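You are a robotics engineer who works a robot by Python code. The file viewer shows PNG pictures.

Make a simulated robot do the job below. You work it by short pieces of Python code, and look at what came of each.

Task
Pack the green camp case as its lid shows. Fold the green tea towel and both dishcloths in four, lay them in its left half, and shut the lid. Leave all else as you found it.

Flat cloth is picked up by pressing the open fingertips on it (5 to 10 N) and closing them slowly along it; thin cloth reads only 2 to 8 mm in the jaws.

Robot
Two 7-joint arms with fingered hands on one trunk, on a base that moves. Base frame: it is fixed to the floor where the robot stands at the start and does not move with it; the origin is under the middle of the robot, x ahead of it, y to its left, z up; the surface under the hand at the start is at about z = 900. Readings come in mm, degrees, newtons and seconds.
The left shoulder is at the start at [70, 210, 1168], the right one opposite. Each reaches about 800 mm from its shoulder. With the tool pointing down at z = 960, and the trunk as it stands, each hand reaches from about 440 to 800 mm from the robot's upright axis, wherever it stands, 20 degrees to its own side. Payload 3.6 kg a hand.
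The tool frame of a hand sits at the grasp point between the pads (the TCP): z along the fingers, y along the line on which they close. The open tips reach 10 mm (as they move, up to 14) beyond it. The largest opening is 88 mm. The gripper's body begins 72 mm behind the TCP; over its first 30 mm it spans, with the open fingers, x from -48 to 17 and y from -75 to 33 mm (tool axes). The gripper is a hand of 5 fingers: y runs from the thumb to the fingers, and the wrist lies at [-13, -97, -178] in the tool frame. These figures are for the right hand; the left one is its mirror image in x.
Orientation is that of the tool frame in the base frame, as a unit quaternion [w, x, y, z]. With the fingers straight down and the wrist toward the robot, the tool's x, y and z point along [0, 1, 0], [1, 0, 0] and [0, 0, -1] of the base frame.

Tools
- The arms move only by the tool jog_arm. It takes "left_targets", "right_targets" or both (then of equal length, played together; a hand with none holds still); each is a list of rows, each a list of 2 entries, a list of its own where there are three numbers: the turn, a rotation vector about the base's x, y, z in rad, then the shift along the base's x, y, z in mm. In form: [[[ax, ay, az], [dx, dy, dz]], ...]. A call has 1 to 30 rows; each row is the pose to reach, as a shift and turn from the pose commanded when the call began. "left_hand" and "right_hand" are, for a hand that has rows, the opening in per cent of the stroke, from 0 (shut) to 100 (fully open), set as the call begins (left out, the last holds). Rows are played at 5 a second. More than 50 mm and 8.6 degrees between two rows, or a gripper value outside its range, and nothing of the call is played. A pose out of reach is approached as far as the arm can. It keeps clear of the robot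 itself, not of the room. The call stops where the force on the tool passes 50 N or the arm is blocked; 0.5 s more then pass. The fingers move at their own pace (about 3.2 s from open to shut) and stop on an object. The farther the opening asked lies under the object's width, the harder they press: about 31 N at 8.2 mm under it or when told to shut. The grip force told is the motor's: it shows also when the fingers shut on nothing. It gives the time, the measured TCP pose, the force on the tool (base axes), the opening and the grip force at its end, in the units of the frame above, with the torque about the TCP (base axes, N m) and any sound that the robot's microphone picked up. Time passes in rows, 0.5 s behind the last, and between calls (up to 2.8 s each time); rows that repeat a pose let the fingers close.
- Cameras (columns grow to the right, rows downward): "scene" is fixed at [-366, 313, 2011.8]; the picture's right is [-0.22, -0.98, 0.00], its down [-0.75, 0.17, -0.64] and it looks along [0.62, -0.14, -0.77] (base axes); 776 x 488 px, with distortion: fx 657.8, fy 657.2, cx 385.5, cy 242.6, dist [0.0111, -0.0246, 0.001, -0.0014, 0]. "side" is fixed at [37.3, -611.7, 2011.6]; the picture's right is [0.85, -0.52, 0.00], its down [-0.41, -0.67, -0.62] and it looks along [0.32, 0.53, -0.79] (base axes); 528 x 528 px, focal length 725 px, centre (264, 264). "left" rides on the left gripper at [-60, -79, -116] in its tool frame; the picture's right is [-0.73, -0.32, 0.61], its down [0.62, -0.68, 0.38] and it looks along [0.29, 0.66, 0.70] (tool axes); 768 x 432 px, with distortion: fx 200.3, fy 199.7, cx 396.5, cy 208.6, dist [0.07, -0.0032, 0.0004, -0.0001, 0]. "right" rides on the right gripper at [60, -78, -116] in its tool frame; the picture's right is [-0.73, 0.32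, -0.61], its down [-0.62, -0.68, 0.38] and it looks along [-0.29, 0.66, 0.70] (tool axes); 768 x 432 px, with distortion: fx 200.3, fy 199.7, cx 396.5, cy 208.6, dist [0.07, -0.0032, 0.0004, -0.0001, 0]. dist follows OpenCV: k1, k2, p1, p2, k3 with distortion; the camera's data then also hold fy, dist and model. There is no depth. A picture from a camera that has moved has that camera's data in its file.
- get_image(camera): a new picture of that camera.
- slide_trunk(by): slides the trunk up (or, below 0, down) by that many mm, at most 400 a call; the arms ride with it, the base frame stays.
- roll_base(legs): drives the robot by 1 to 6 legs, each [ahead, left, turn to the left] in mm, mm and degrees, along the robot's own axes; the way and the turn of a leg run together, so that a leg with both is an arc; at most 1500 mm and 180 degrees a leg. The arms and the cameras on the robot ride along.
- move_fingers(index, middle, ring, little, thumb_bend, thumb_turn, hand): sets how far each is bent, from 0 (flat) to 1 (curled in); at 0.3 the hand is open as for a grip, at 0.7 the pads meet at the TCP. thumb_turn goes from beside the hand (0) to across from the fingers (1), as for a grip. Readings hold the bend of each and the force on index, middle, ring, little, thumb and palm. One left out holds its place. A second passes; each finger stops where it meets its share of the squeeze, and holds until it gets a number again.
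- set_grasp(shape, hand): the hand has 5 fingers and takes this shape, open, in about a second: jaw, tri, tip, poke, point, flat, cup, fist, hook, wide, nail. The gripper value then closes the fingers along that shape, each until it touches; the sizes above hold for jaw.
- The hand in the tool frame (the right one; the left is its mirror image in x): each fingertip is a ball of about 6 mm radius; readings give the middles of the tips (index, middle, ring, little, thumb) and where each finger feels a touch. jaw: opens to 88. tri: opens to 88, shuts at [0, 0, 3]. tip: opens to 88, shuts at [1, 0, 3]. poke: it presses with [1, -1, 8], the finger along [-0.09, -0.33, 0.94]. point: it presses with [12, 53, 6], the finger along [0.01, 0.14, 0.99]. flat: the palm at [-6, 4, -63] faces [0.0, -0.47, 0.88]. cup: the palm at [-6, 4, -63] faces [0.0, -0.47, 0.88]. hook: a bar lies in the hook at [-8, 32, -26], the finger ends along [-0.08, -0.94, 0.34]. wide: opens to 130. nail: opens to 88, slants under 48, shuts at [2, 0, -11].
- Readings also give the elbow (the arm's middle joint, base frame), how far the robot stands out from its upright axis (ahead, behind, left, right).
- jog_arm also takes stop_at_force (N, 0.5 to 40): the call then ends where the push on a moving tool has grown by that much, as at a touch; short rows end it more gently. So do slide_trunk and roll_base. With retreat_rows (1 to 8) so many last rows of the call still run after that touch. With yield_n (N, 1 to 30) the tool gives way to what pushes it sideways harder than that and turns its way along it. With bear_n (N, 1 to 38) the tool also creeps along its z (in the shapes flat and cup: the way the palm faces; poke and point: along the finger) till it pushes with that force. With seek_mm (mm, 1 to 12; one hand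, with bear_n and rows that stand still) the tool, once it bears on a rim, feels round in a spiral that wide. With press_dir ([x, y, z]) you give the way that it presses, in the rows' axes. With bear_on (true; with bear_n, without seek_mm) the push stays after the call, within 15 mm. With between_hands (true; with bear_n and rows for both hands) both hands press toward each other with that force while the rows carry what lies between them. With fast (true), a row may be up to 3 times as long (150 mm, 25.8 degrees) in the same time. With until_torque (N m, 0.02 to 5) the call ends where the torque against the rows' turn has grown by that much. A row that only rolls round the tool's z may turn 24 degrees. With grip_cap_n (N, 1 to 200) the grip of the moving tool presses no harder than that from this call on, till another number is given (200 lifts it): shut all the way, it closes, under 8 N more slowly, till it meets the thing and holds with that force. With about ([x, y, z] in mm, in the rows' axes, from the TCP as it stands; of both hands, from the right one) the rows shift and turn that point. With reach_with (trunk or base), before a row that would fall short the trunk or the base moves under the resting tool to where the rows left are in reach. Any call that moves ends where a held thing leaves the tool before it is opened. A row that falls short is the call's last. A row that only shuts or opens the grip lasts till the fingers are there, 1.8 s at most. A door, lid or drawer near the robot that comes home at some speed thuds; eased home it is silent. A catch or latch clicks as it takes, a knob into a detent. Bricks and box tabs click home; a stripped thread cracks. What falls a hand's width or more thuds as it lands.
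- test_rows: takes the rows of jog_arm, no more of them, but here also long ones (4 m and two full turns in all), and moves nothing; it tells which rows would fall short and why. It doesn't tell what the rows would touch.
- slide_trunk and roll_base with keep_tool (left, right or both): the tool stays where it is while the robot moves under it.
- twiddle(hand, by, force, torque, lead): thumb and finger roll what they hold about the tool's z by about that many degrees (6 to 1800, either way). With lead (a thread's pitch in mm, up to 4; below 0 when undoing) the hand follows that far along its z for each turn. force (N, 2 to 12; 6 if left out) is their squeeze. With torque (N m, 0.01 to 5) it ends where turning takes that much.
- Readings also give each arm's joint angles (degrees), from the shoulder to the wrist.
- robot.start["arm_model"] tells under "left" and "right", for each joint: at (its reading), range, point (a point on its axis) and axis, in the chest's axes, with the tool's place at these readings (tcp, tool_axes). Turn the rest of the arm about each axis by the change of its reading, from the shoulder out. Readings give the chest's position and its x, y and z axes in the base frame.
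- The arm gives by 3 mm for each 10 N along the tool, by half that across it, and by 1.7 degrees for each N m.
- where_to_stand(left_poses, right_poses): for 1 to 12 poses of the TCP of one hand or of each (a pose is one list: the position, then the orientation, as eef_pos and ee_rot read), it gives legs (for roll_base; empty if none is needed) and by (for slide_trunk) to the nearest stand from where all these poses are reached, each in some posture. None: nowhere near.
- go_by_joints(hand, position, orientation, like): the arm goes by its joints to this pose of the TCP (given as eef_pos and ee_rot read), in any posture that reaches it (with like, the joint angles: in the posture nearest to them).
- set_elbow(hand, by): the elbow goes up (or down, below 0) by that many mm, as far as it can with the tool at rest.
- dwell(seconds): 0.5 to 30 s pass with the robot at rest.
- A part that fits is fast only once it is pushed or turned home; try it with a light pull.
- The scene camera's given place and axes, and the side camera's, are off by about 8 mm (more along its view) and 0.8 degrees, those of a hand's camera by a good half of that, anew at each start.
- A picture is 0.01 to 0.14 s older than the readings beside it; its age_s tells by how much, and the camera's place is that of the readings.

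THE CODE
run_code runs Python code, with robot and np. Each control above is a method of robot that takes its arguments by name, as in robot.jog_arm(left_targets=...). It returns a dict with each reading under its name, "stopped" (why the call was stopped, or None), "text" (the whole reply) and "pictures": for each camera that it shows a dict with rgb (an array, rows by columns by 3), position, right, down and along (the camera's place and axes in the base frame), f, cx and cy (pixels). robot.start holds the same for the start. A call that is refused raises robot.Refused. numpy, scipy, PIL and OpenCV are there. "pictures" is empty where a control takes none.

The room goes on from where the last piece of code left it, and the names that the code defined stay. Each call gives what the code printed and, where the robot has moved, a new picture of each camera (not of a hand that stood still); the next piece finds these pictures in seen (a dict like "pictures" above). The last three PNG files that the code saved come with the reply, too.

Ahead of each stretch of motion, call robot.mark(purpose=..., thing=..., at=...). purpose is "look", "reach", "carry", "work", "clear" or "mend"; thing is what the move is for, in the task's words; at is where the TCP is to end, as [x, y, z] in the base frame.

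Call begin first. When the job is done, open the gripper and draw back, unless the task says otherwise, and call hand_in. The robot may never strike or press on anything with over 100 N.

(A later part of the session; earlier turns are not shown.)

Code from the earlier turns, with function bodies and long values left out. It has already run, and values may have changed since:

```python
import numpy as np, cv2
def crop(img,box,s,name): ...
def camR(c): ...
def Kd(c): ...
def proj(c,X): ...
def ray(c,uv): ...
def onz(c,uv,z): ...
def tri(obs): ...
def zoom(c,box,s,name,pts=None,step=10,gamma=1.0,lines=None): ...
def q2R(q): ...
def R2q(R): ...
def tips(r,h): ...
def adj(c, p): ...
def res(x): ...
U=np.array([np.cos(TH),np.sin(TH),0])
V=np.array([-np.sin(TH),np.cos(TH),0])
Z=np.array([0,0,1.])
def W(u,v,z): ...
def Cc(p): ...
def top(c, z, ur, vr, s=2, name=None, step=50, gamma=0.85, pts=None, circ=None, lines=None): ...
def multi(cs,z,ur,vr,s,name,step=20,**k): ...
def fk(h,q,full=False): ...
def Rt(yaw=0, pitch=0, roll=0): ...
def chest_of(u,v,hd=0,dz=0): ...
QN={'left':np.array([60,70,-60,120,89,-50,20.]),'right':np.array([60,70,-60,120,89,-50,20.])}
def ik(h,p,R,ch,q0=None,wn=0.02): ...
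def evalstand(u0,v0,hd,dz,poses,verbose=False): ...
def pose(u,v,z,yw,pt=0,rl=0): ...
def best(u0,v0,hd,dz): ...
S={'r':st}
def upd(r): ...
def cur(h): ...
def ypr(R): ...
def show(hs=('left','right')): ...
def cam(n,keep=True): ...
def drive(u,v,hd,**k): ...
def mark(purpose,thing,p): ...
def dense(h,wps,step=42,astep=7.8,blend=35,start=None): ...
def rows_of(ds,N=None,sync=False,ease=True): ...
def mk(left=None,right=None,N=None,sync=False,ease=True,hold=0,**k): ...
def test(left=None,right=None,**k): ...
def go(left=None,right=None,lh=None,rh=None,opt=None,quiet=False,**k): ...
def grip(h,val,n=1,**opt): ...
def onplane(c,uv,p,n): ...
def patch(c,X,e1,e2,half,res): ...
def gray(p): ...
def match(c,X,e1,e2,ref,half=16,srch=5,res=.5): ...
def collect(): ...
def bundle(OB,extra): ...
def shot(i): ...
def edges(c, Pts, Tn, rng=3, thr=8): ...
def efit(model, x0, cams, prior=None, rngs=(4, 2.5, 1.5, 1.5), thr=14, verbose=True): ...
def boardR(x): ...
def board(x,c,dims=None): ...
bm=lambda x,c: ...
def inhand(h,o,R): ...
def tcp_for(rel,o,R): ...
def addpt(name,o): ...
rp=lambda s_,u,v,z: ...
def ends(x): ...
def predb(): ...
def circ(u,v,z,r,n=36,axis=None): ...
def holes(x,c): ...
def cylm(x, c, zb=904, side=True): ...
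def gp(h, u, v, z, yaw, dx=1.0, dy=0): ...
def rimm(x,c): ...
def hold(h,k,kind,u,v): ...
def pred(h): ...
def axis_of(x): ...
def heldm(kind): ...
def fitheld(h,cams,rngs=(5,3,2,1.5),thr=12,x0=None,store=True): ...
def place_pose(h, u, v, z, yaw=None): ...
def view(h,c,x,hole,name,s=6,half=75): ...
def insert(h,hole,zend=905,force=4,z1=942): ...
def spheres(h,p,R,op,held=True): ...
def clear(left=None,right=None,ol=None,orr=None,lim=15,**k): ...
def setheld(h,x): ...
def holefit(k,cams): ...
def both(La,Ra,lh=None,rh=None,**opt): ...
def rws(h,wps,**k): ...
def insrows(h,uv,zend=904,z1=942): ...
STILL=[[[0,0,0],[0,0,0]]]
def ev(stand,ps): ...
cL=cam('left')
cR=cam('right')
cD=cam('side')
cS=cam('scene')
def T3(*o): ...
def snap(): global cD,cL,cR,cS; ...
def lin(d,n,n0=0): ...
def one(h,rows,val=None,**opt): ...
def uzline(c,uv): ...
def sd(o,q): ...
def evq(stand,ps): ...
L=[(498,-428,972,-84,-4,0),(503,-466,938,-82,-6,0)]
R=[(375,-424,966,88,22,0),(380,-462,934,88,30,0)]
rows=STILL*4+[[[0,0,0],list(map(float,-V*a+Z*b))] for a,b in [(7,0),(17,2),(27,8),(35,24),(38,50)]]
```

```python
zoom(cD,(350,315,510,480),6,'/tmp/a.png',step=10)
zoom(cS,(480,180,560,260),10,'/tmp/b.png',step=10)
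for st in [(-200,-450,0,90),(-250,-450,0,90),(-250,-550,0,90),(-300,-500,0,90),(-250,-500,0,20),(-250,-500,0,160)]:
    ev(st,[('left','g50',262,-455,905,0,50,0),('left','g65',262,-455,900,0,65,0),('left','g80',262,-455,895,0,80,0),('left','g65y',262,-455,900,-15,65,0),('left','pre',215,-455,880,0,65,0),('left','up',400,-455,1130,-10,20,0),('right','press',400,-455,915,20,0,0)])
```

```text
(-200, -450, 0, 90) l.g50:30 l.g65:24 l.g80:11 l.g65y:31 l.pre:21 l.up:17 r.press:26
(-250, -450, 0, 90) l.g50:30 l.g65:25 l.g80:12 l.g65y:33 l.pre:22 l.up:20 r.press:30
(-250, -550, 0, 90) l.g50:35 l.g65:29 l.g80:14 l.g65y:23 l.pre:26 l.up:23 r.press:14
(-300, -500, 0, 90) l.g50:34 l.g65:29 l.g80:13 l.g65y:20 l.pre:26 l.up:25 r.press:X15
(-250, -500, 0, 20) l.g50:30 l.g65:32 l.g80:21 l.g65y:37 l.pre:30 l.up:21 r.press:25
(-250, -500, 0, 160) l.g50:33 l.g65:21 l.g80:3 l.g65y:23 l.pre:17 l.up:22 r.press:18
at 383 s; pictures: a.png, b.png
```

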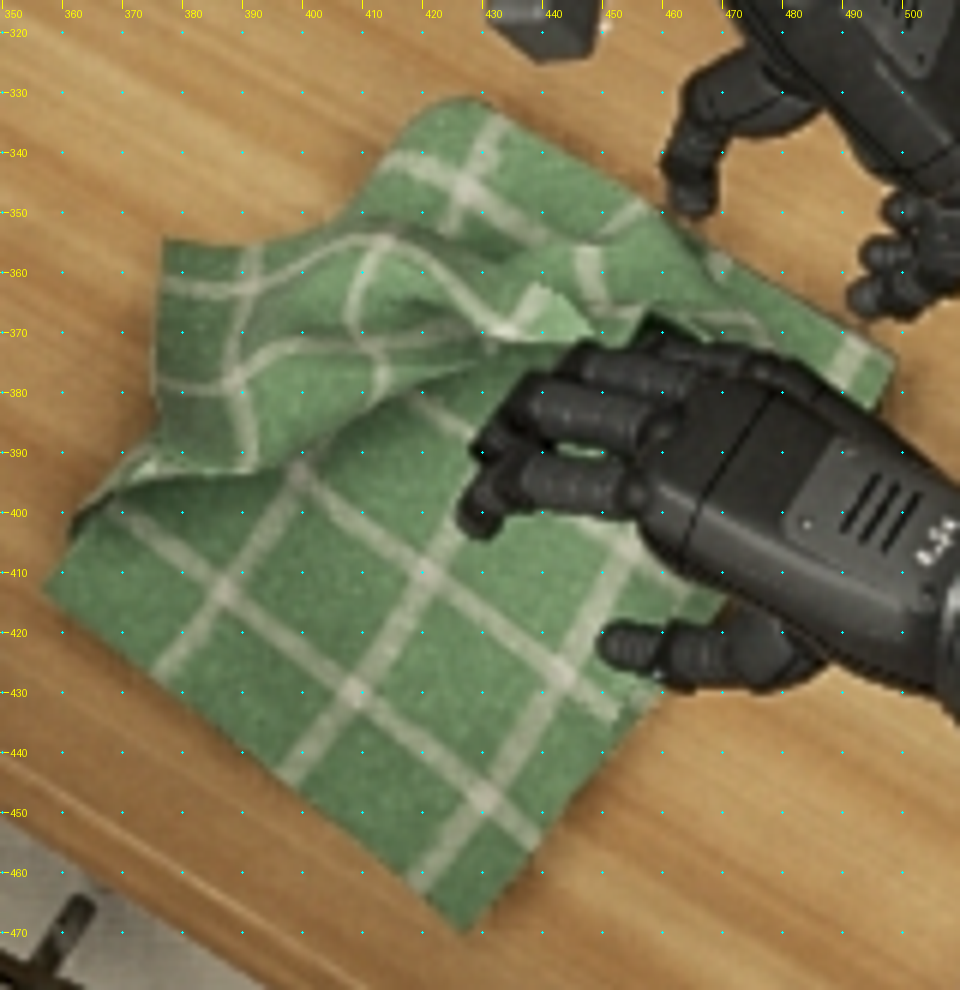

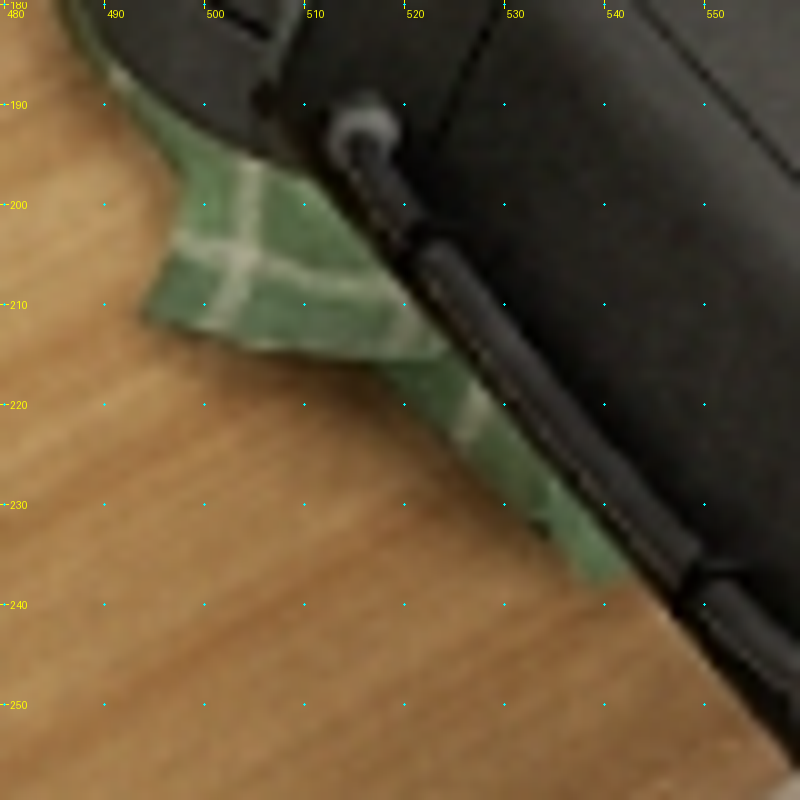

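```python
print('corner'); T3((cD,(376.7,354.5)),(cS,(493.7,210.5)))
print('l1 x h'); T3((cD,(390.5,363)),(cS,(504,205.5)))
print('l2 x h'); T3((cD,(388,379)),(cS,(520,209)))
print('l1 hem'); T3((cD,(376.5,362.5)),(cS,(501.5,212.5)))
print('l2 hem'); T3((cD,(375.5,379)),(cS,(520,215)))
print('near-left corner of layer 3'); T3((cD,(356.7,413)),(cS,(539,238)))
```

```text
corner
[ 452.5 -350.6  905.9] [0.5, 0.4]
l1 x h
[ 450.2 -379.   907.3] [0.2, 0.2]
l2 x h
[ 414.5 -392.9  918.3] [0.4, 0.3]
l1 hem
[ 436.4 -359.   908.6] [0.3, 0.2]
l2 hem
[ 398.6 -376.8  923.7] [0.1, 0.1]
near-left corner of layer 3
[ 336.5 -380.   902.8] [0.1, 0.0]
at 383 s; pictures: none, as the robot has not moved
```

```python
mark('mend','green tea towel',(447,-364,930))
L=[(500,-420,1035,-70,0,0),(450,-270,1060,-45,12,0),(390,-190,1060,-25,20,0)]
R=[(379,-490,990,86,24,0),(410,-420,980,83,10,0),(447,-364,935,80,0.8,0)]
clear(L,R,sync=True,orr=31,lim=30)
r=go(left=L,right=R,rh=35,sync=True)
snap()
print(np.round(Cc(tips(S['r'],'right')),1).tolist())
multi([cR,cS],906,(380,520),(-440,-300),4,'/tmp/b.png',20)
```

```text
11 rows; hands apart 67 {}
left hand would fall short: row 7, 8, 9, 10, 11 (row 7: joint 6, 7 at its end (1 is at the shoulder); short by 29.0 mm and 5.0 degrees; another posture of the arm reaches the last pose; with reach_with the robot looks for a place from which the rows are in reach)
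t 386.5 stopped None base [ -75.4 -375. ] 0.3 chest z 1259.8 []
  left [ 460.6 -298.5 1052.5] [-50.2   9.9   0.4] F [-0.  -0.9 -0.2] T [0.09, -0.03, 0.05] open 38.2 grip 0.0 ff [0.0, 0.0, 0.0, 0.1, 0.0, 0.1] q [38.0, 25.0, -27.0, 109.0, -128.0, 81.0, 173.0] elb [ 190.  -48. 1051.]
  right [ 410.3 -422.2  976.5] [83.  10.5 -0.2] F [ 0.1 -0.1 -0.8] T [0.07, 0.01, 0.01] open 31.6 grip 0.1 ff [0.1, 0.0, 0.1, 0.0, 0.0, 0.1] q [68.0, 44.0, -83.0, 101.0, 100.0, -44.0, -39.0] elb [ 222. -777. 1172.]
[[407.5, -400.6, 977.4], [422.1, -402.5, 977.2], [435.3, -403.5, 980.9], [448.8, -405.7, 990.5], [407.6, -442.9, 969.3]]
at 386 s; pictures: scene, right, left, side, b.png
```

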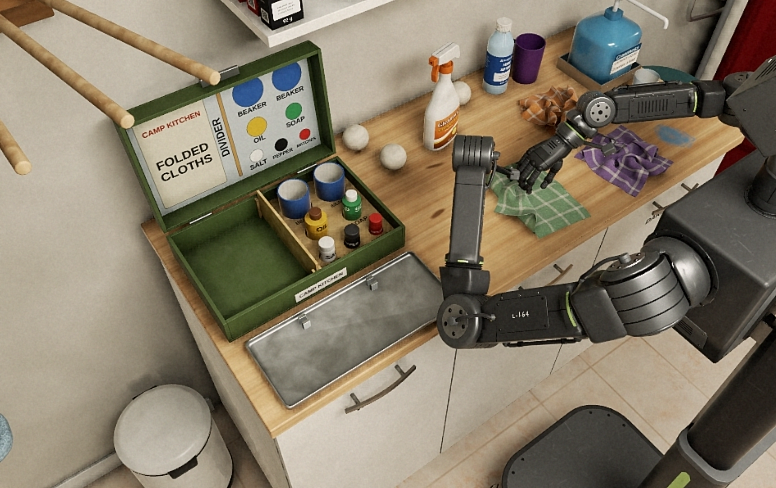

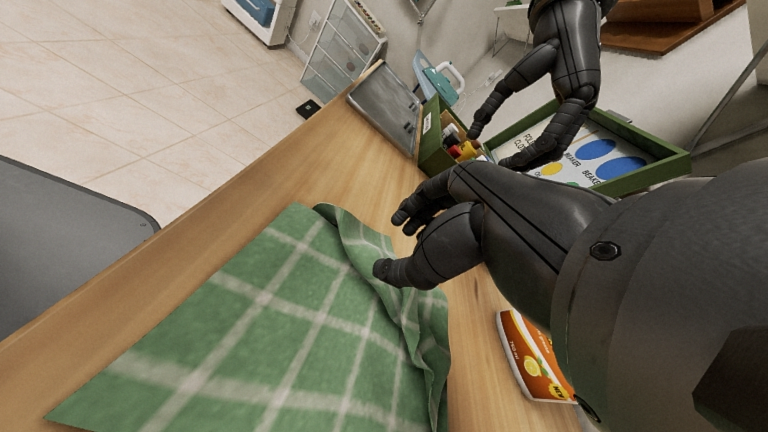

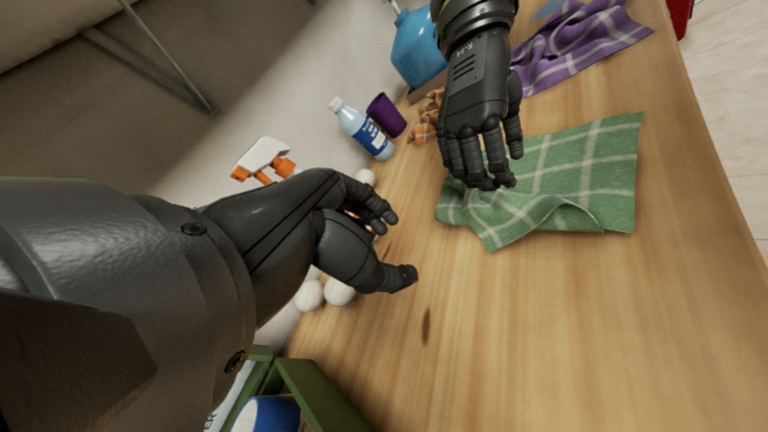

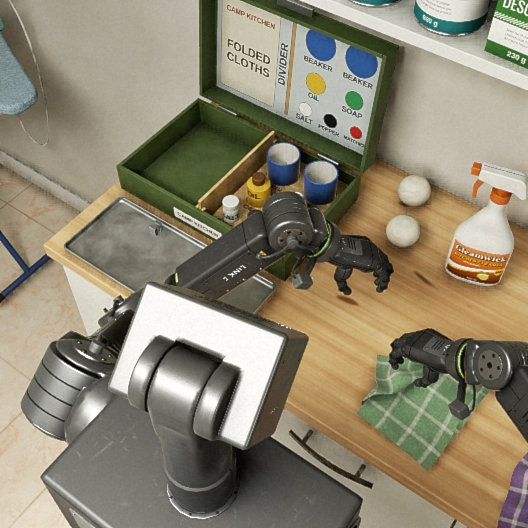

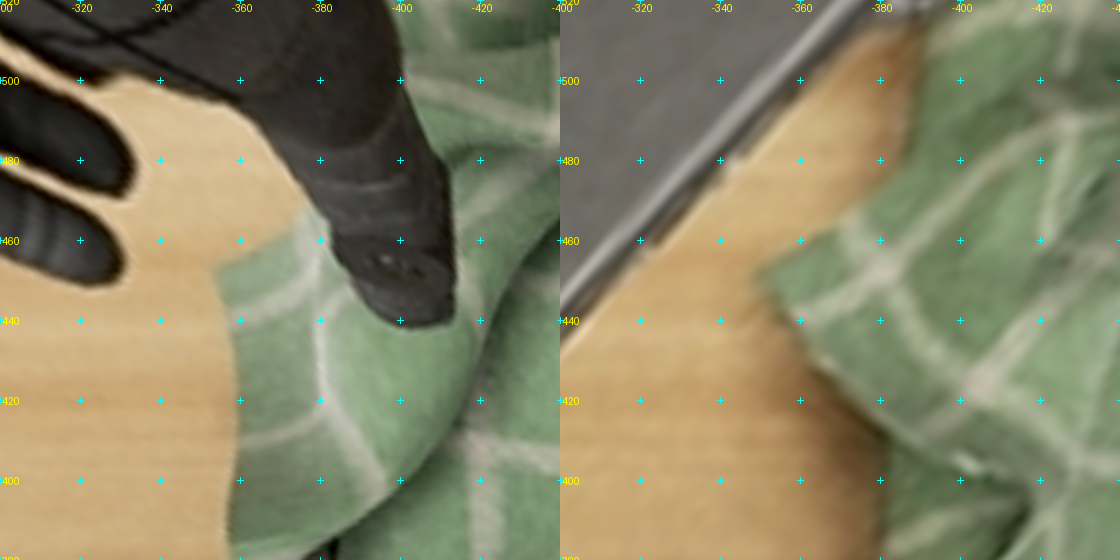

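```python
def reachable(left=None,right=None,**k):
    t=robot.test_rows(**mk(left,right,**k))['text'].split('\n')[0]; return t.startswith('every row'),t
def sgo(left=None,right=None,lh=None,rh=None,opt=None,ol=None,orr=None,lim=15,**k):
    clear(left,right,ol=ol,orr=orr,lim=lim,**k)
    ok,t=reachable(left,right,**k)
    if not ok: raise RuntimeError('not moved: '+t[:300])
    return go(left=left,right=right,lh=lh,rh=rh,opt=opt,**k)
def chest_now(): return chest_of(*BASE()) if 'BASE' in globals() else None
q0=np.array(S['r']['left_joint angles'],float); print(q0, QN['left'])
ch=chest_of(-75.4,-375,0.3,91.5)
def jpath(h,qa,qb,ch,n=8):
    for t in np.linspace(0,1,n+1):
        q=qa+(qb-qa)*t; pp,RR,pts,axs=fk(h,q,True); cp,cRr=ch
        print(round(t,2),'tcp',np.round(Cc(cRr@pp+cp)).tolist(),'wrist',np.round(Cc(cRr@pts[5]+cp)).tolist(),'elb',np.round(Cc(cRr@pts[3]+cp)).tolist(),'z',np.round([(cRr@RR)[:,2]@a for a in (U,V,Z)],2).tolist())
for tgt in [(420,-170,1090,-25,20,0),(420,-200,1080,-40,45,0),(400,-250,1060,-30,65,0)]:
    q,e,m,el=ik('left',W(*tgt[:3]),Rt(*tgt[3:]),ch); print(tgt,np.round(q),e,m); jpath('left',q0,q,ch,6)
    q,e,m,el=ik('left',W(*tgt[:3]),Rt(*tgt[3:]),ch,q0=q0); print(' from here',np.round(q),round(e),round(m))
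for st in [(-220,-450,0,90),(-220,-500,0,90)]:
  for tg in [(262,-455,900,0,65,0),(262,-455,900,-15,65,0),(400,-455,1130,-10,20,0)]:
    for qq in (None,q0):
        q,e,m,el=ik('left',W(*tg[:3]),Rt(*tg[3:]),chest_of(*st),q0=qq); print(st,tg,np.round(q),round(e),round(m),np.round(el))
```

```text
[  37.7   24.8  -27.1  109.4 -127.8   80.9  172.9] [ 60.  70. -60. 120.  89. -50.  20.]
(420, -170, 1090, -25, 20, 0) [ 58.  74. -62. 130.  47. -45.  42.] 9.953503077749185e-13 14.226227121747456
0.0 tcp [454.0, -297.0, 1055.0] wrist [381.0, -194.0, 1214.0] elb [185.0, -48.0, 1052.0] z [0.12, -0.13, -0.98]
0.17 tcp [415.0, -351.0, 1117.0] wrist [369.0, -184.0, 1223.0] elb [184.0, -11.0, 1076.0] z [0.23, -0.46, -0.86]
0.33 tcp [384.0, -370.0, 1189.0] wrist [356.0, -173.0, 1227.0] elb [177.0, 23.0, 1103.0] z [0.26, -0.75, -0.62]
0.5 tcp [393.0, -353.0, 1246.0] wrist [341.0, -157.0, 1228.0] elb [164.0, 54.0, 1131.0] z [0.36, -0.85, -0.39]
0.67 tcp [436.0, -307.0, 1250.0] wrist [326.0, -139.0, 1228.0] elb [145.0, 82.0, 1160.0] z [0.56, -0.74, -0.38]
0.83 tcp [463.0, -242.0, 1187.0] wrist [308.0, -117.0, 1226.0] elb [121.0, 104.0, 1187.0] z [0.61, -0.47, -0.64]
1.0 tcp [420.0, -170.0, 1090.0] wrist [288.0, -94.0, 1224.0] elb [91.0, 122.0, 1213.0] z [0.31, -0.14, -0.94]
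 from here [  18.   23.    3.  130. -140.   81.  172.] 54 0
(420, -200, 1080, -40, 45, 0) [ 21.  71. -38. 125.  27.  -7.  40.] 3.522070044484313e-13 19.14952753497714
0.0 tcp [454.0, -297.0, 1055.0] wrist [381.0, -194.0, 1214.0] elb [185.0, -48.0, 1052.0] z [0.12, -0.13, -0.98]
0.17 tcp [411.0, -325.0, 1072.0] wrist [369.0, -169.0, 1195.0] elb [165.0, -11.0, 1057.0] z [0.17, -0.37, -0.91]
0.33 tcp [378.0, -335.0, 1108.0] wrist [354.0, -146.0, 1179.0] elb [142.0, 22.0, 1068.0] z [0.19, -0.64, -0.75]
0.5 tcp [370.0, -324.0, 1147.0] wrist [338.0, -124.0, 1164.0] elb [119.0, 53.0, 1084.0] z [0.27, -0.8, -0.53]
0.67 tcp [390.0, -293.0, 1165.0] wrist [320.0, -103.0, 1153.0] elb [96.0, 79.0, 1105.0] z [0.42, -0.81, -0.41]
0.83 tcp [417.0, -249.0, 1142.0] wrist [300.0, -84.0, 1143.0] elb [74.0, 102.0, 1131.0] z [0.56, -0.67, -0.48]
1.0 tcp [420.0, -200.0, 1080.0] wrist [279.0, -65.0, 1137.0] elb [54.0, 119.0, 1161.0] z [0.54, -0.45, -0.71]
 from here [   4.   16.   11.  125. -113.   60.  146.] 0 19
(400, -250, 1060, -30, 65, 0) [ -9.  36. -17. 126. -37.  -3.  68.] 3.268011969658198e-13 17.619520354581425
0.0 tcp [454.0, -297.0, 1055.0] wrist [381.0, -194.0, 1214.0] elb [185.0, -48.0, 1052.0] z [0.12, -0.13, -0.98]
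0.17 tcp [423.0, -333.0, 1054.0] wrist [364.0, -182.0, 1176.0] elb [154.0, -38.0, 1031.0] z [0.19, -0.37, -0.91]
0.33 tcp [398.0, -353.0, 1070.0] wrist [342.0, -171.0, 1142.0] elb [120.0, -29.0, 1016.0] z [0.28, -0.6, -0.75]
0.5 tcp [385.0, -352.0, 1093.0] wrist [318.0, -162.0, 1112.0] elb [85.0, -20.0, 1006.0] z [0.39, -0.74, -0.55]
0.67 tcp [387.0, -330.0, 1106.0] wrist [291.0, -153.0, 1086.0] elb [50.0, -11.0, 1000.0] z [0.54, -0.75, -0.38]
0.83 tcp [396.0, -293.0, 1097.0] wrist [262.0, -145.0, 1064.0] elb [15.0, -2.0, 1000.0] z [0.7, -0.64, -0.33]
1.0 tcp [400.0, -250.0, 1060.0] wrist [231.0, -138.0, 1047.0] elb [-20.0, 7.0, 1005.0] z [0.78, -0.45, -0.42]
 from here [ -13.   10.   -0.  126. -102.   25.  119.] 0 18
(-220, -450, 0, 90) (262, -455, 900, 0, 65, 0) [   3.    9.  -54.   87. -102.  -56.  108.] 0 25 [-116. -218.  954.]
(-220, -450, 0, 90) (262, -455, 900, 0, 65, 0) [   3.    8.  -53.   87. -102.  -56.  108.] 0 25 [-117. -219.  954.]
(-220, -450, 0, 90) (262, -455, 900, -15, 65, 0) [ 10.  21. -62.  92. -97. -49. 116.] 0 32 [ -84. -156.  970.]
(-220, -450, 0, 90) (262, -455, 900, -15, 65, 0) [ 10.  20. -61.  92. -98. -48. 117.] 0 33 [ -87. -157.  970.]
(-220, -450, 0, 90) (400, -455, 1130, -10, 20, 0) [ 100.   23. -102.   97.   41.  -62.   82.] 0 19 [ 139. -149. 1304.]
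(-220, -450, 0, 90) (400, -455, 1130, -10, 20, 0) [  39.  -15.  -18.  103. -164.   81.  172.] 195 0 [  54. -327. 1046.]
(-220, -500, 0, 90) (262, -455, 900, 0, 65, 0) [   1.   16.  -51.   93. -101.  -54.  110.] 0 27 [-127. -229.  958.]
(-220, -500, 0, 90) (262, -455, 900, 0, 65, 0) [   1.   15.  -50.   93. -101.  -53.  110.] 0 28 [-129. -230.  958.]
(-220, -500, 0, 90) (262, -455, 900, -15, 65, 0) [  9.  28. -60.  96. -98. -48. 121.] 0 33 [ -92. -167.  983.]
(-220, -500, 0, 90) (262, -455, 900, -15, 65, 0) [  9.  28. -60.  96. -98. -48. 121.] 0 33 [ -94. -167.  983.]
(-220, -500, 0, 90) (400, -455, 1130, -10, 20, 0) [ 97.  32. -98. 102.  40. -61.  77.] 0 20 [ 123. -155. 1290.]
(-220, -500, 0, 90) (400, -455, 1130, -10, 20, 0) [  39.  -10.  -14.  106. -164.   81.  172.] 161 0 [  58. -352. 1042.]
at 386 s; pictures: none, as the robot has not moved
```

```python
L=[(400,-225,1070,-38,55,0)]
R=[(415,-412,975,83,9,0),(447,-364,926,80,0.8,0)]
r=sgo(left=L,right=R,sync=True,lim=30)
snap()
print(np.round(Cc(tips(S['r'],'right')),1).tolist())
multi([cR,cS,cL],906,(380,520),(-440,-300),3.3,'/tmp/b.png',20)
```

```text
Traceback (most recent call last):
  File "code178", line 4, in sgo
    clear(left,right,ol=ol,orr=orr,lim=lim,**k)
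    ~~~~~^^^^^^^^^^^^^^^^^^^^^^^^^^^^^^^^^^^^^^
  File "code36", line 17, in clear
    a=mk(left,right,**k); N=len(list(a.values())[0]); m={}; tr={}
  File "code13", line 61, in mk
    rs=rows_of([dense(h,w,**k) for h,w in hs],N,sync,ease)
  File "code13", line 47, in rows_of
    c=np.max([d['cost'] for d in ds],0)
ValueError: setting an array element with a sequence. The requested array has an inhomogeneous shape after 1 dimensions. The detected shape was (2,) + inhomogeneous part.
at 386 s; pictures: none, as the robot has not moved
```

```python
L=[(430,-262,1062,-44,32,0),(400,-225,1070,-38,55,0)]
R=[(425,-400,968,82,7,0),(447,-364,926,80,0.8,0)]
r=sgo(left=L,right=R,sync=True,lim=30)
snap()
print(np.round(Cc(tips(S['r'],'right')),1).tolist())
multi([cR,cS,cL],906,(380,520),(-440,-300),3.3,'/tmp/b.png',20)
```

```text
8 rows; hands apart 86 {}
every row is in reach
t 389.2 stopped None base [ -75.4 -375. ] 0.3 chest z 1260.5 []
  left [ 400.4 -224.9 1069.9] [-37.9  54.8  -0.2] F [-0.1 -2.3 -2.3] T [-0.16, -0.25, 0.28] open 38.2 grip 0.0 ff [0.1, 0.0, 0.1, 0.0, 0.0, 0.1] q [-8.0, 21.0, 5.0, 129.0, -107.0, 38.0, 139.0] elb [-17. -53. 974.]
  right [ 447.1 -364.3  926.3] [80.   0.6  0.2] F [ 0.2  0.  -0.3] T [-0.01, 0.04, 0.01] open 31.6 grip 0.1 ff [0.0, 0.0, 0.0, 0.0, 0.0, 0.0] q [70.0, 26.0, -89.0, 83.0, 91.0, -46.0, -30.0] elb [ 268. -693. 1162.]
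[[445.4, -342.8, 923.6], [459.9, -345.5, 923.3], [473.2, -346.6, 926.8], [486.9, -347.7, 936.2], [443.0, -386.7, 922.7]]
at 389 s; pictures: scene, right, left, side, b.png
```

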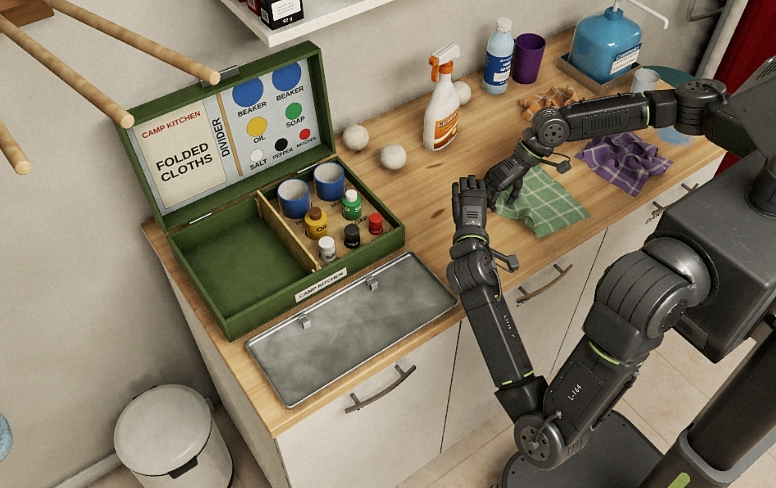

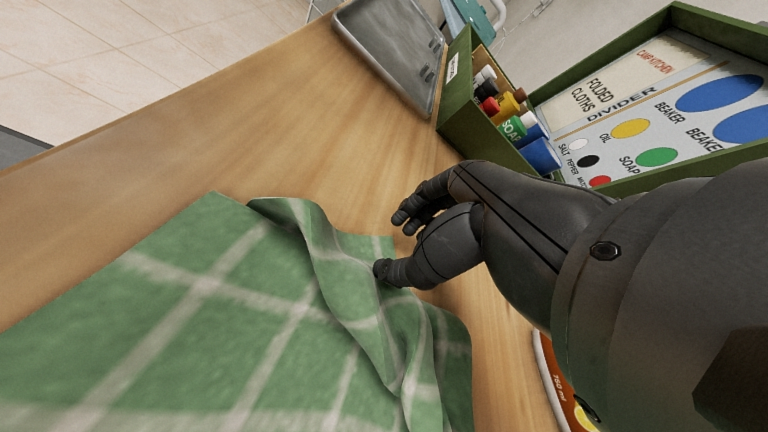

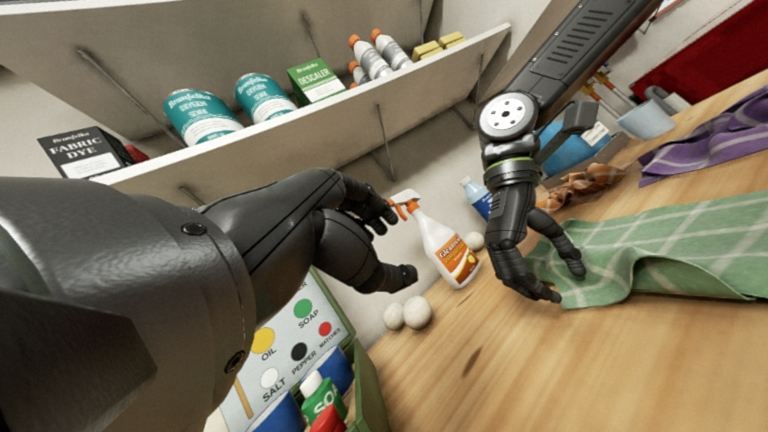

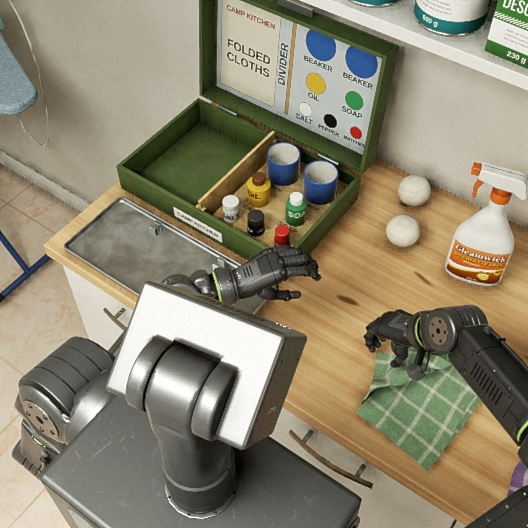

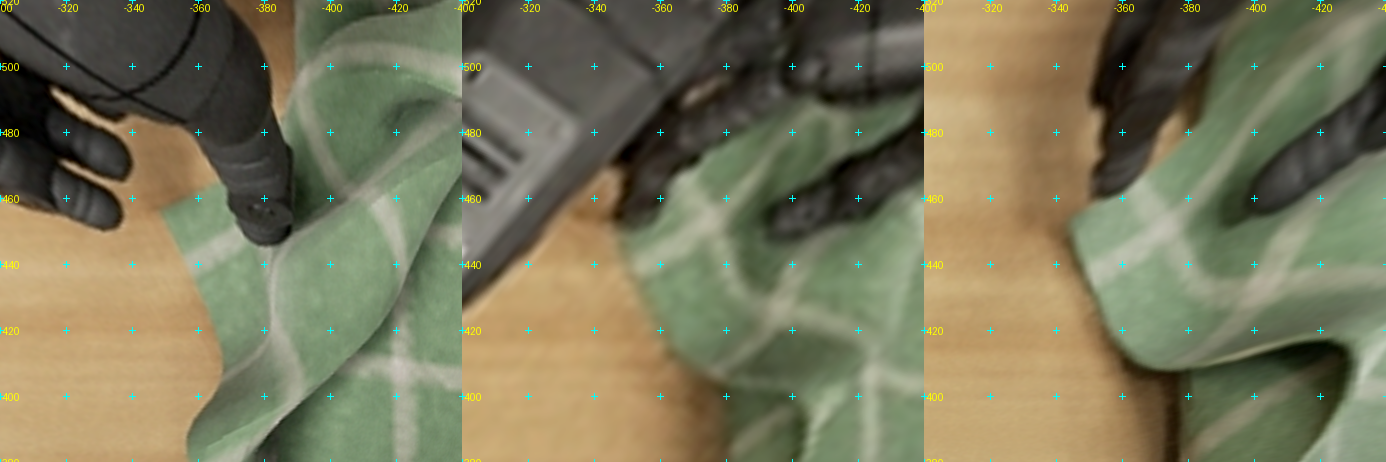

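```python
r=go(right=[(448,-361,916,80,0.8,0)],step=10)
r=one('right',STILL*5,bear_n=9)
r=one('right',STILL*7,val=0,bear_n=9,grip_cap_n=7)
r=one('right',lin((-6,-6,35),3),val=0,grip_cap_n=18)
snap()
zoom(cL,(460,160,768,340),4,'/tmp/a.png',step=20,gamma=0.8)
zoom(cR,(200,150,500,400),4,'/tmp/b.png',step=20,gamma=0.8)
```

```text
t 390.1 stopped None base [ -75.4 -374.9] 0.3 chest z 1260.5 []
  right [ 447.5 -361.   916.4] [80.  1.  0.] F [0.6 0.2 0.8] T [-0.07, 0.06, 0.04] open 31.2 grip 0.0 ff [0.0, 0.0, 0.0, 0.0, 0.0, 0.0] q [69.0, 25.0, -89.0, 82.0, 91.0, -45.0, -31.0] elb [ 267. -690. 1156.]
t 391.2 stopped None base [ -75.4 -375. ] 0.3 chest z 1260.6 []
  left [ 399.8 -225.3 1069.7] [-38.   54.8   0. ] F [-0.  -2.2 -2.1] T [-0.13, -0.22, 0.25] open 38.2 grip 0.1 ff [0.1, 0.1, 0.0, 0.1, 0.1, 0.0] q [-8.0, 21.0, 4.0, 129.0, -107.0, 38.0, 139.0] elb [-17. -54. 974.]
  right [ 447.9 -361.1  912.8] [80.   0.7  0. ] F [-0.4 -0.1  9.3] T [-0.26, 0.08, 0.0] open 32.0 grip 0.1 ff [0.1, 0.0, 0.0, 0.0, 0.0, 0.0] q [68.0, 25.0, -89.0, 81.0, 90.0, -45.0, -31.0] elb [ 267. -688. 1154.]
t 394.8 stopped None base [ -75.4 -375. ] 0.3 chest z 1260.6 []
  left [ 399.7 -225.8 1070. ] [-38.2  54.8   0.1] F [-0.1 -2.2 -1.8] T [-0.11, -0.19, 0.27] open 38.2 grip 0.1 ff [0.0, 0.0, 0.0, 0.0, 0.0, 0.0] q [-8.0, 21.0, 4.0, 129.0, -107.0, 38.0, 139.0] elb [-17. -53. 974.]
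  right [ 448.1 -361.7  910.9] [79.9  0.9  0. ] F [-1.1 -2.6  8.9] T [-0.08, -0.03, -0.04] open 0.0 grip 7.1 ff [0.0, 0.0, 0.1, 0.1, 0.1, 0.0] q [68.0, 25.0, -89.0, 81.0, 91.0, -45.0, -32.0] elb [ 267. -688. 1153.]
t 396.0 stopped None base [ -75.4 -374.9] 0.3 chest z 1260.5 []
  left [ 400.5 -225.2 1069.6] [-37.9  54.8  -0.2] F [-0.6 -2.1 -1.9] T [-0.1, -0.2, 0.3] open 38.2 grip 0.0 ff [0.1, 0.0, 0.1, 0.0, 0.0, 0.0] q [-8.0, 21.0, 5.0, 129.0, -107.0, 38.0, 140.0] elb [-17. -54. 974.]
  right [ 442.  -366.7  941.7] [80.  1.  0.] F [ 0.3 -0.1 -0.3] T [0.03, 0.04, 0.01] open 0.0 grip 9.5 ff [0.0, 0.1, 0.0, 0.0, 0.1, 0.1] q [71.0, 28.0, -88.0, 87.0, 90.0, -47.0, -28.0] elb [ 267. -702. 1167.]
at 396 s; pictures: scene, right, side, a.png, b.png
```

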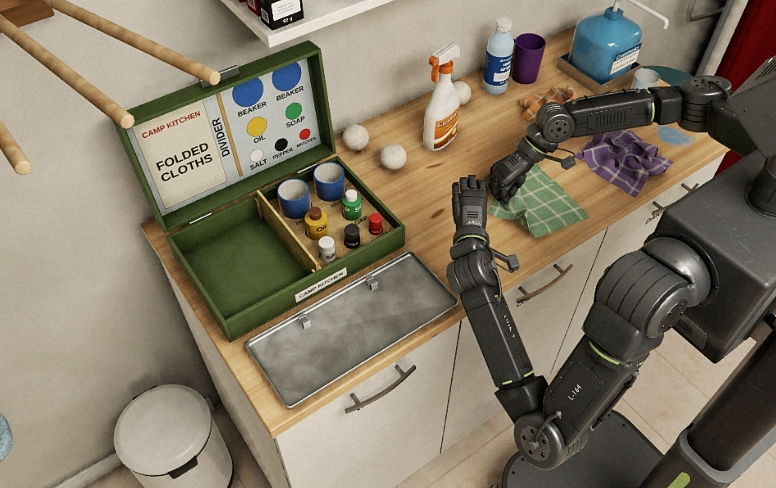

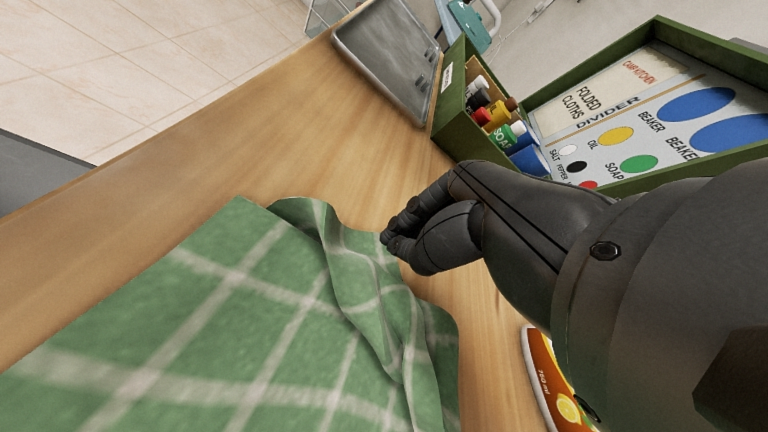

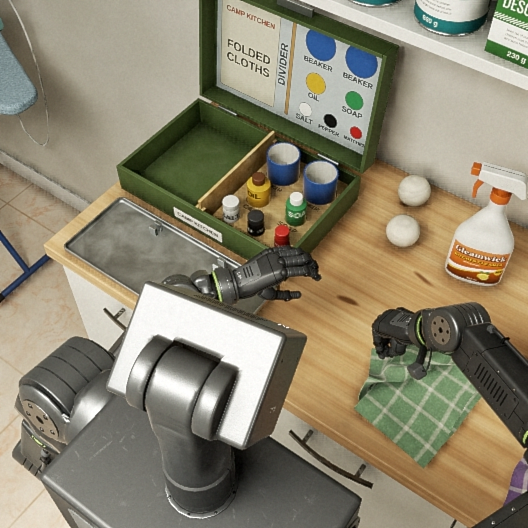

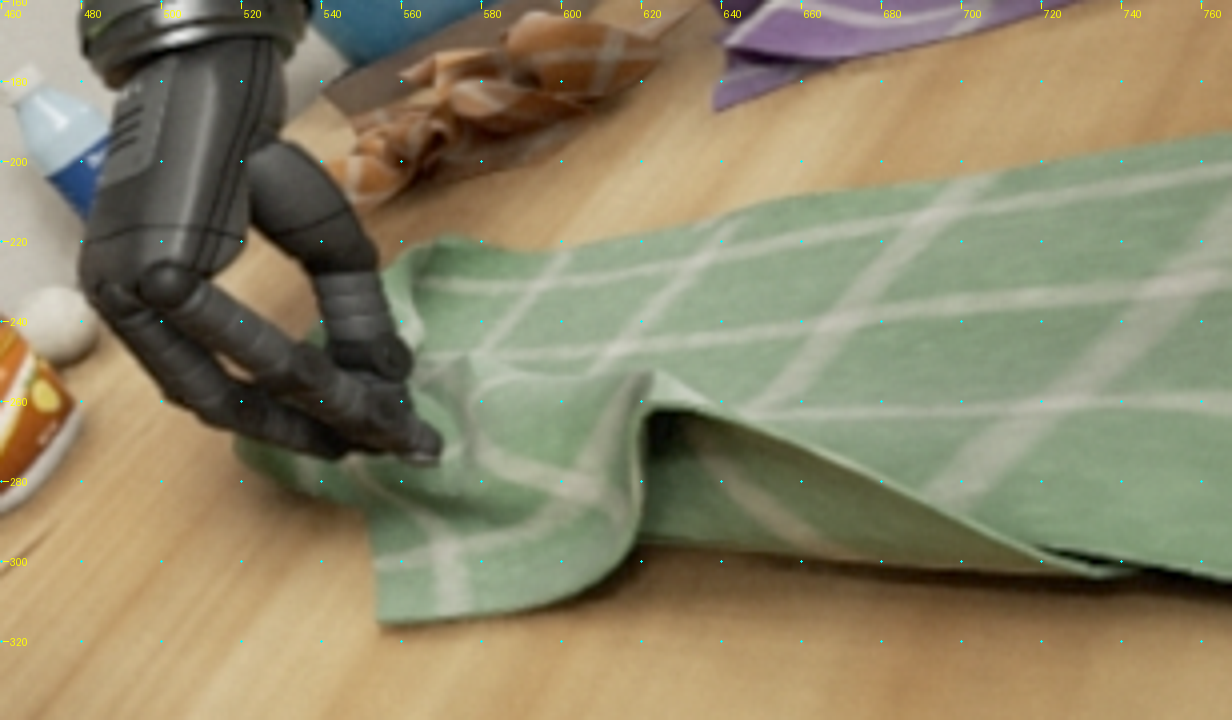

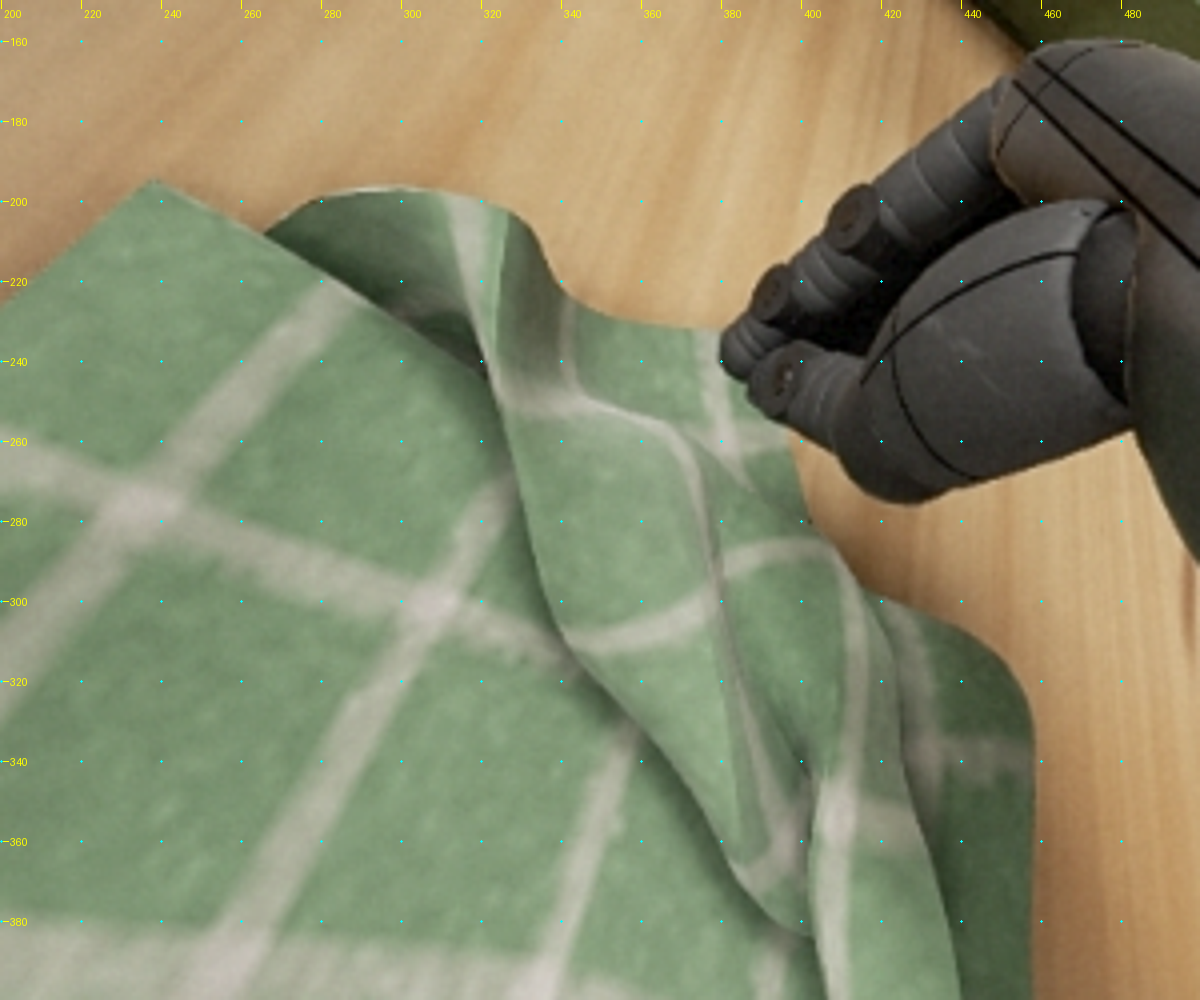

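```python
multi([cR,cS,cL],905,(380,520),(-440,-300),3.3,'/tmp/b.png',20)
zoom(cS,(470,180,560,260),10,'/tmp/a.png',step=10)
print(np.round(Cc(tips(S['r'],'right')),1).tolist())
```

```text
[[435.8, -365.5, 939.7], [451.1, -369.2, 939.6], [465.3, -368.3, 942.4], [476.6, -370.3, 951.8], [442.0, -369.2, 943.0]]
at 396 s; pictures: b.png, a.png
```

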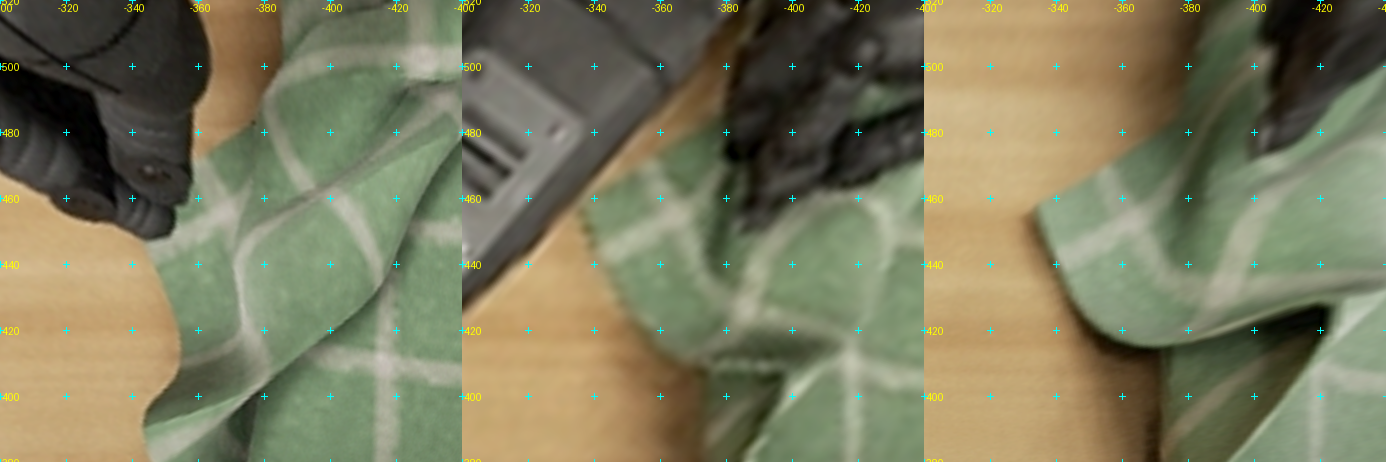

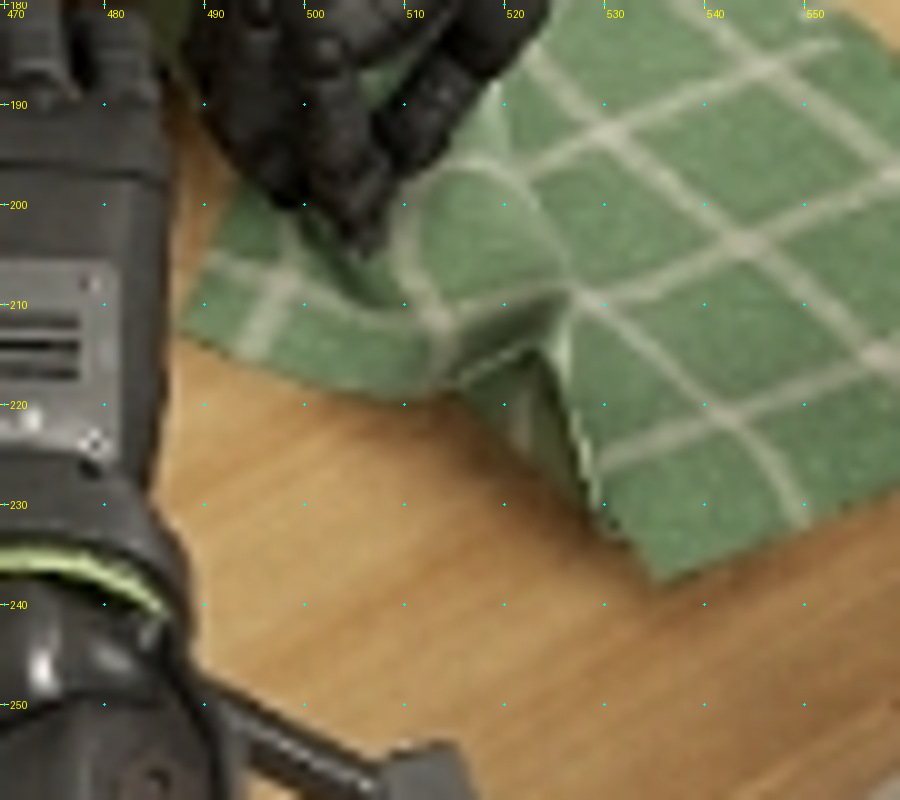

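```python
mark('mend','green tea towel',(443,-355,911))
r=sgo(right=[(443,-357,942,45,0.8,0),(443,-355,930,30,0.3,0),(443,-355,916,30,0.3,0,{'step':10})],rh=43,orr=38,blend=5)
r=one('right',STILL*5,bear_n=9)
print(np.round(Cc(tips(S['r'],'right')),1).tolist())
snap()
zoom(cL,(460,200,700,360),5,'/tmp/a.png',step=20,gamma=0.8)
zoom(cR,(280,150,500,350),5,'/tmp/b.png',step=20,gamma=0.8)
```

```text
10 rows; hands apart 97 {}
every row is in reach
t 398.4 stopped None base [ -75.4 -375. ] 0.3 chest z 1260.9 []
  right [ 442.7 -354.7  916.3] [30.   0.4 -0.1] F [ 0.2 -0.5  0.1] T [0.04, 0.05, 0.04] open 37.8 grip 0.1 ff [0.0, 0.0, 0.0, 0.0, 0.0, 0.0] q [65.0, 25.0, -89.0, 98.0, 36.0, -59.0, 55.0] elb [ 260. -686. 1138.]
t 399.5 stopped None base [ -75.4 -375. ] 0.3 chest z 1261.1 []
  left [ 399.5 -225.2 1069.8] [-37.9  54.9  -0.1] F [-0.6 -2.9 -1.7] T [-0.07, -0.2, 0.38] open 38.2 grip 0.1 ff [0.0, 0.1, 0.1, 0.1, 0.1, 0.0] q [-8.0, 21.0, 4.0, 129.0, -107.0, 38.0, 139.0] elb [-17. -54. 974.]
  right [ 442.7 -354.3  911.1] [30.   0.1 -0.1] F [-0.2  0.1 10.5] T [-0.18, 0.21, -0.03] open 38.2 grip 0.0 ff [0.0, 0.0, 0.0, 0.1, 0.1, 0.0] q [64.0, 24.0, -89.0, 97.0, 36.0, -59.0, 54.0] elb [ 260. -684. 1135.]
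[[462.2, -337.4, 908.5], [468.4, -349.2, 908.3], [475.4, -362.0, 910.6], [483.3, -372.1, 920.7], [421.4, -367.0, 909.1]]
at 400 s; pictures: scene, right, side, a.png, b.png
```

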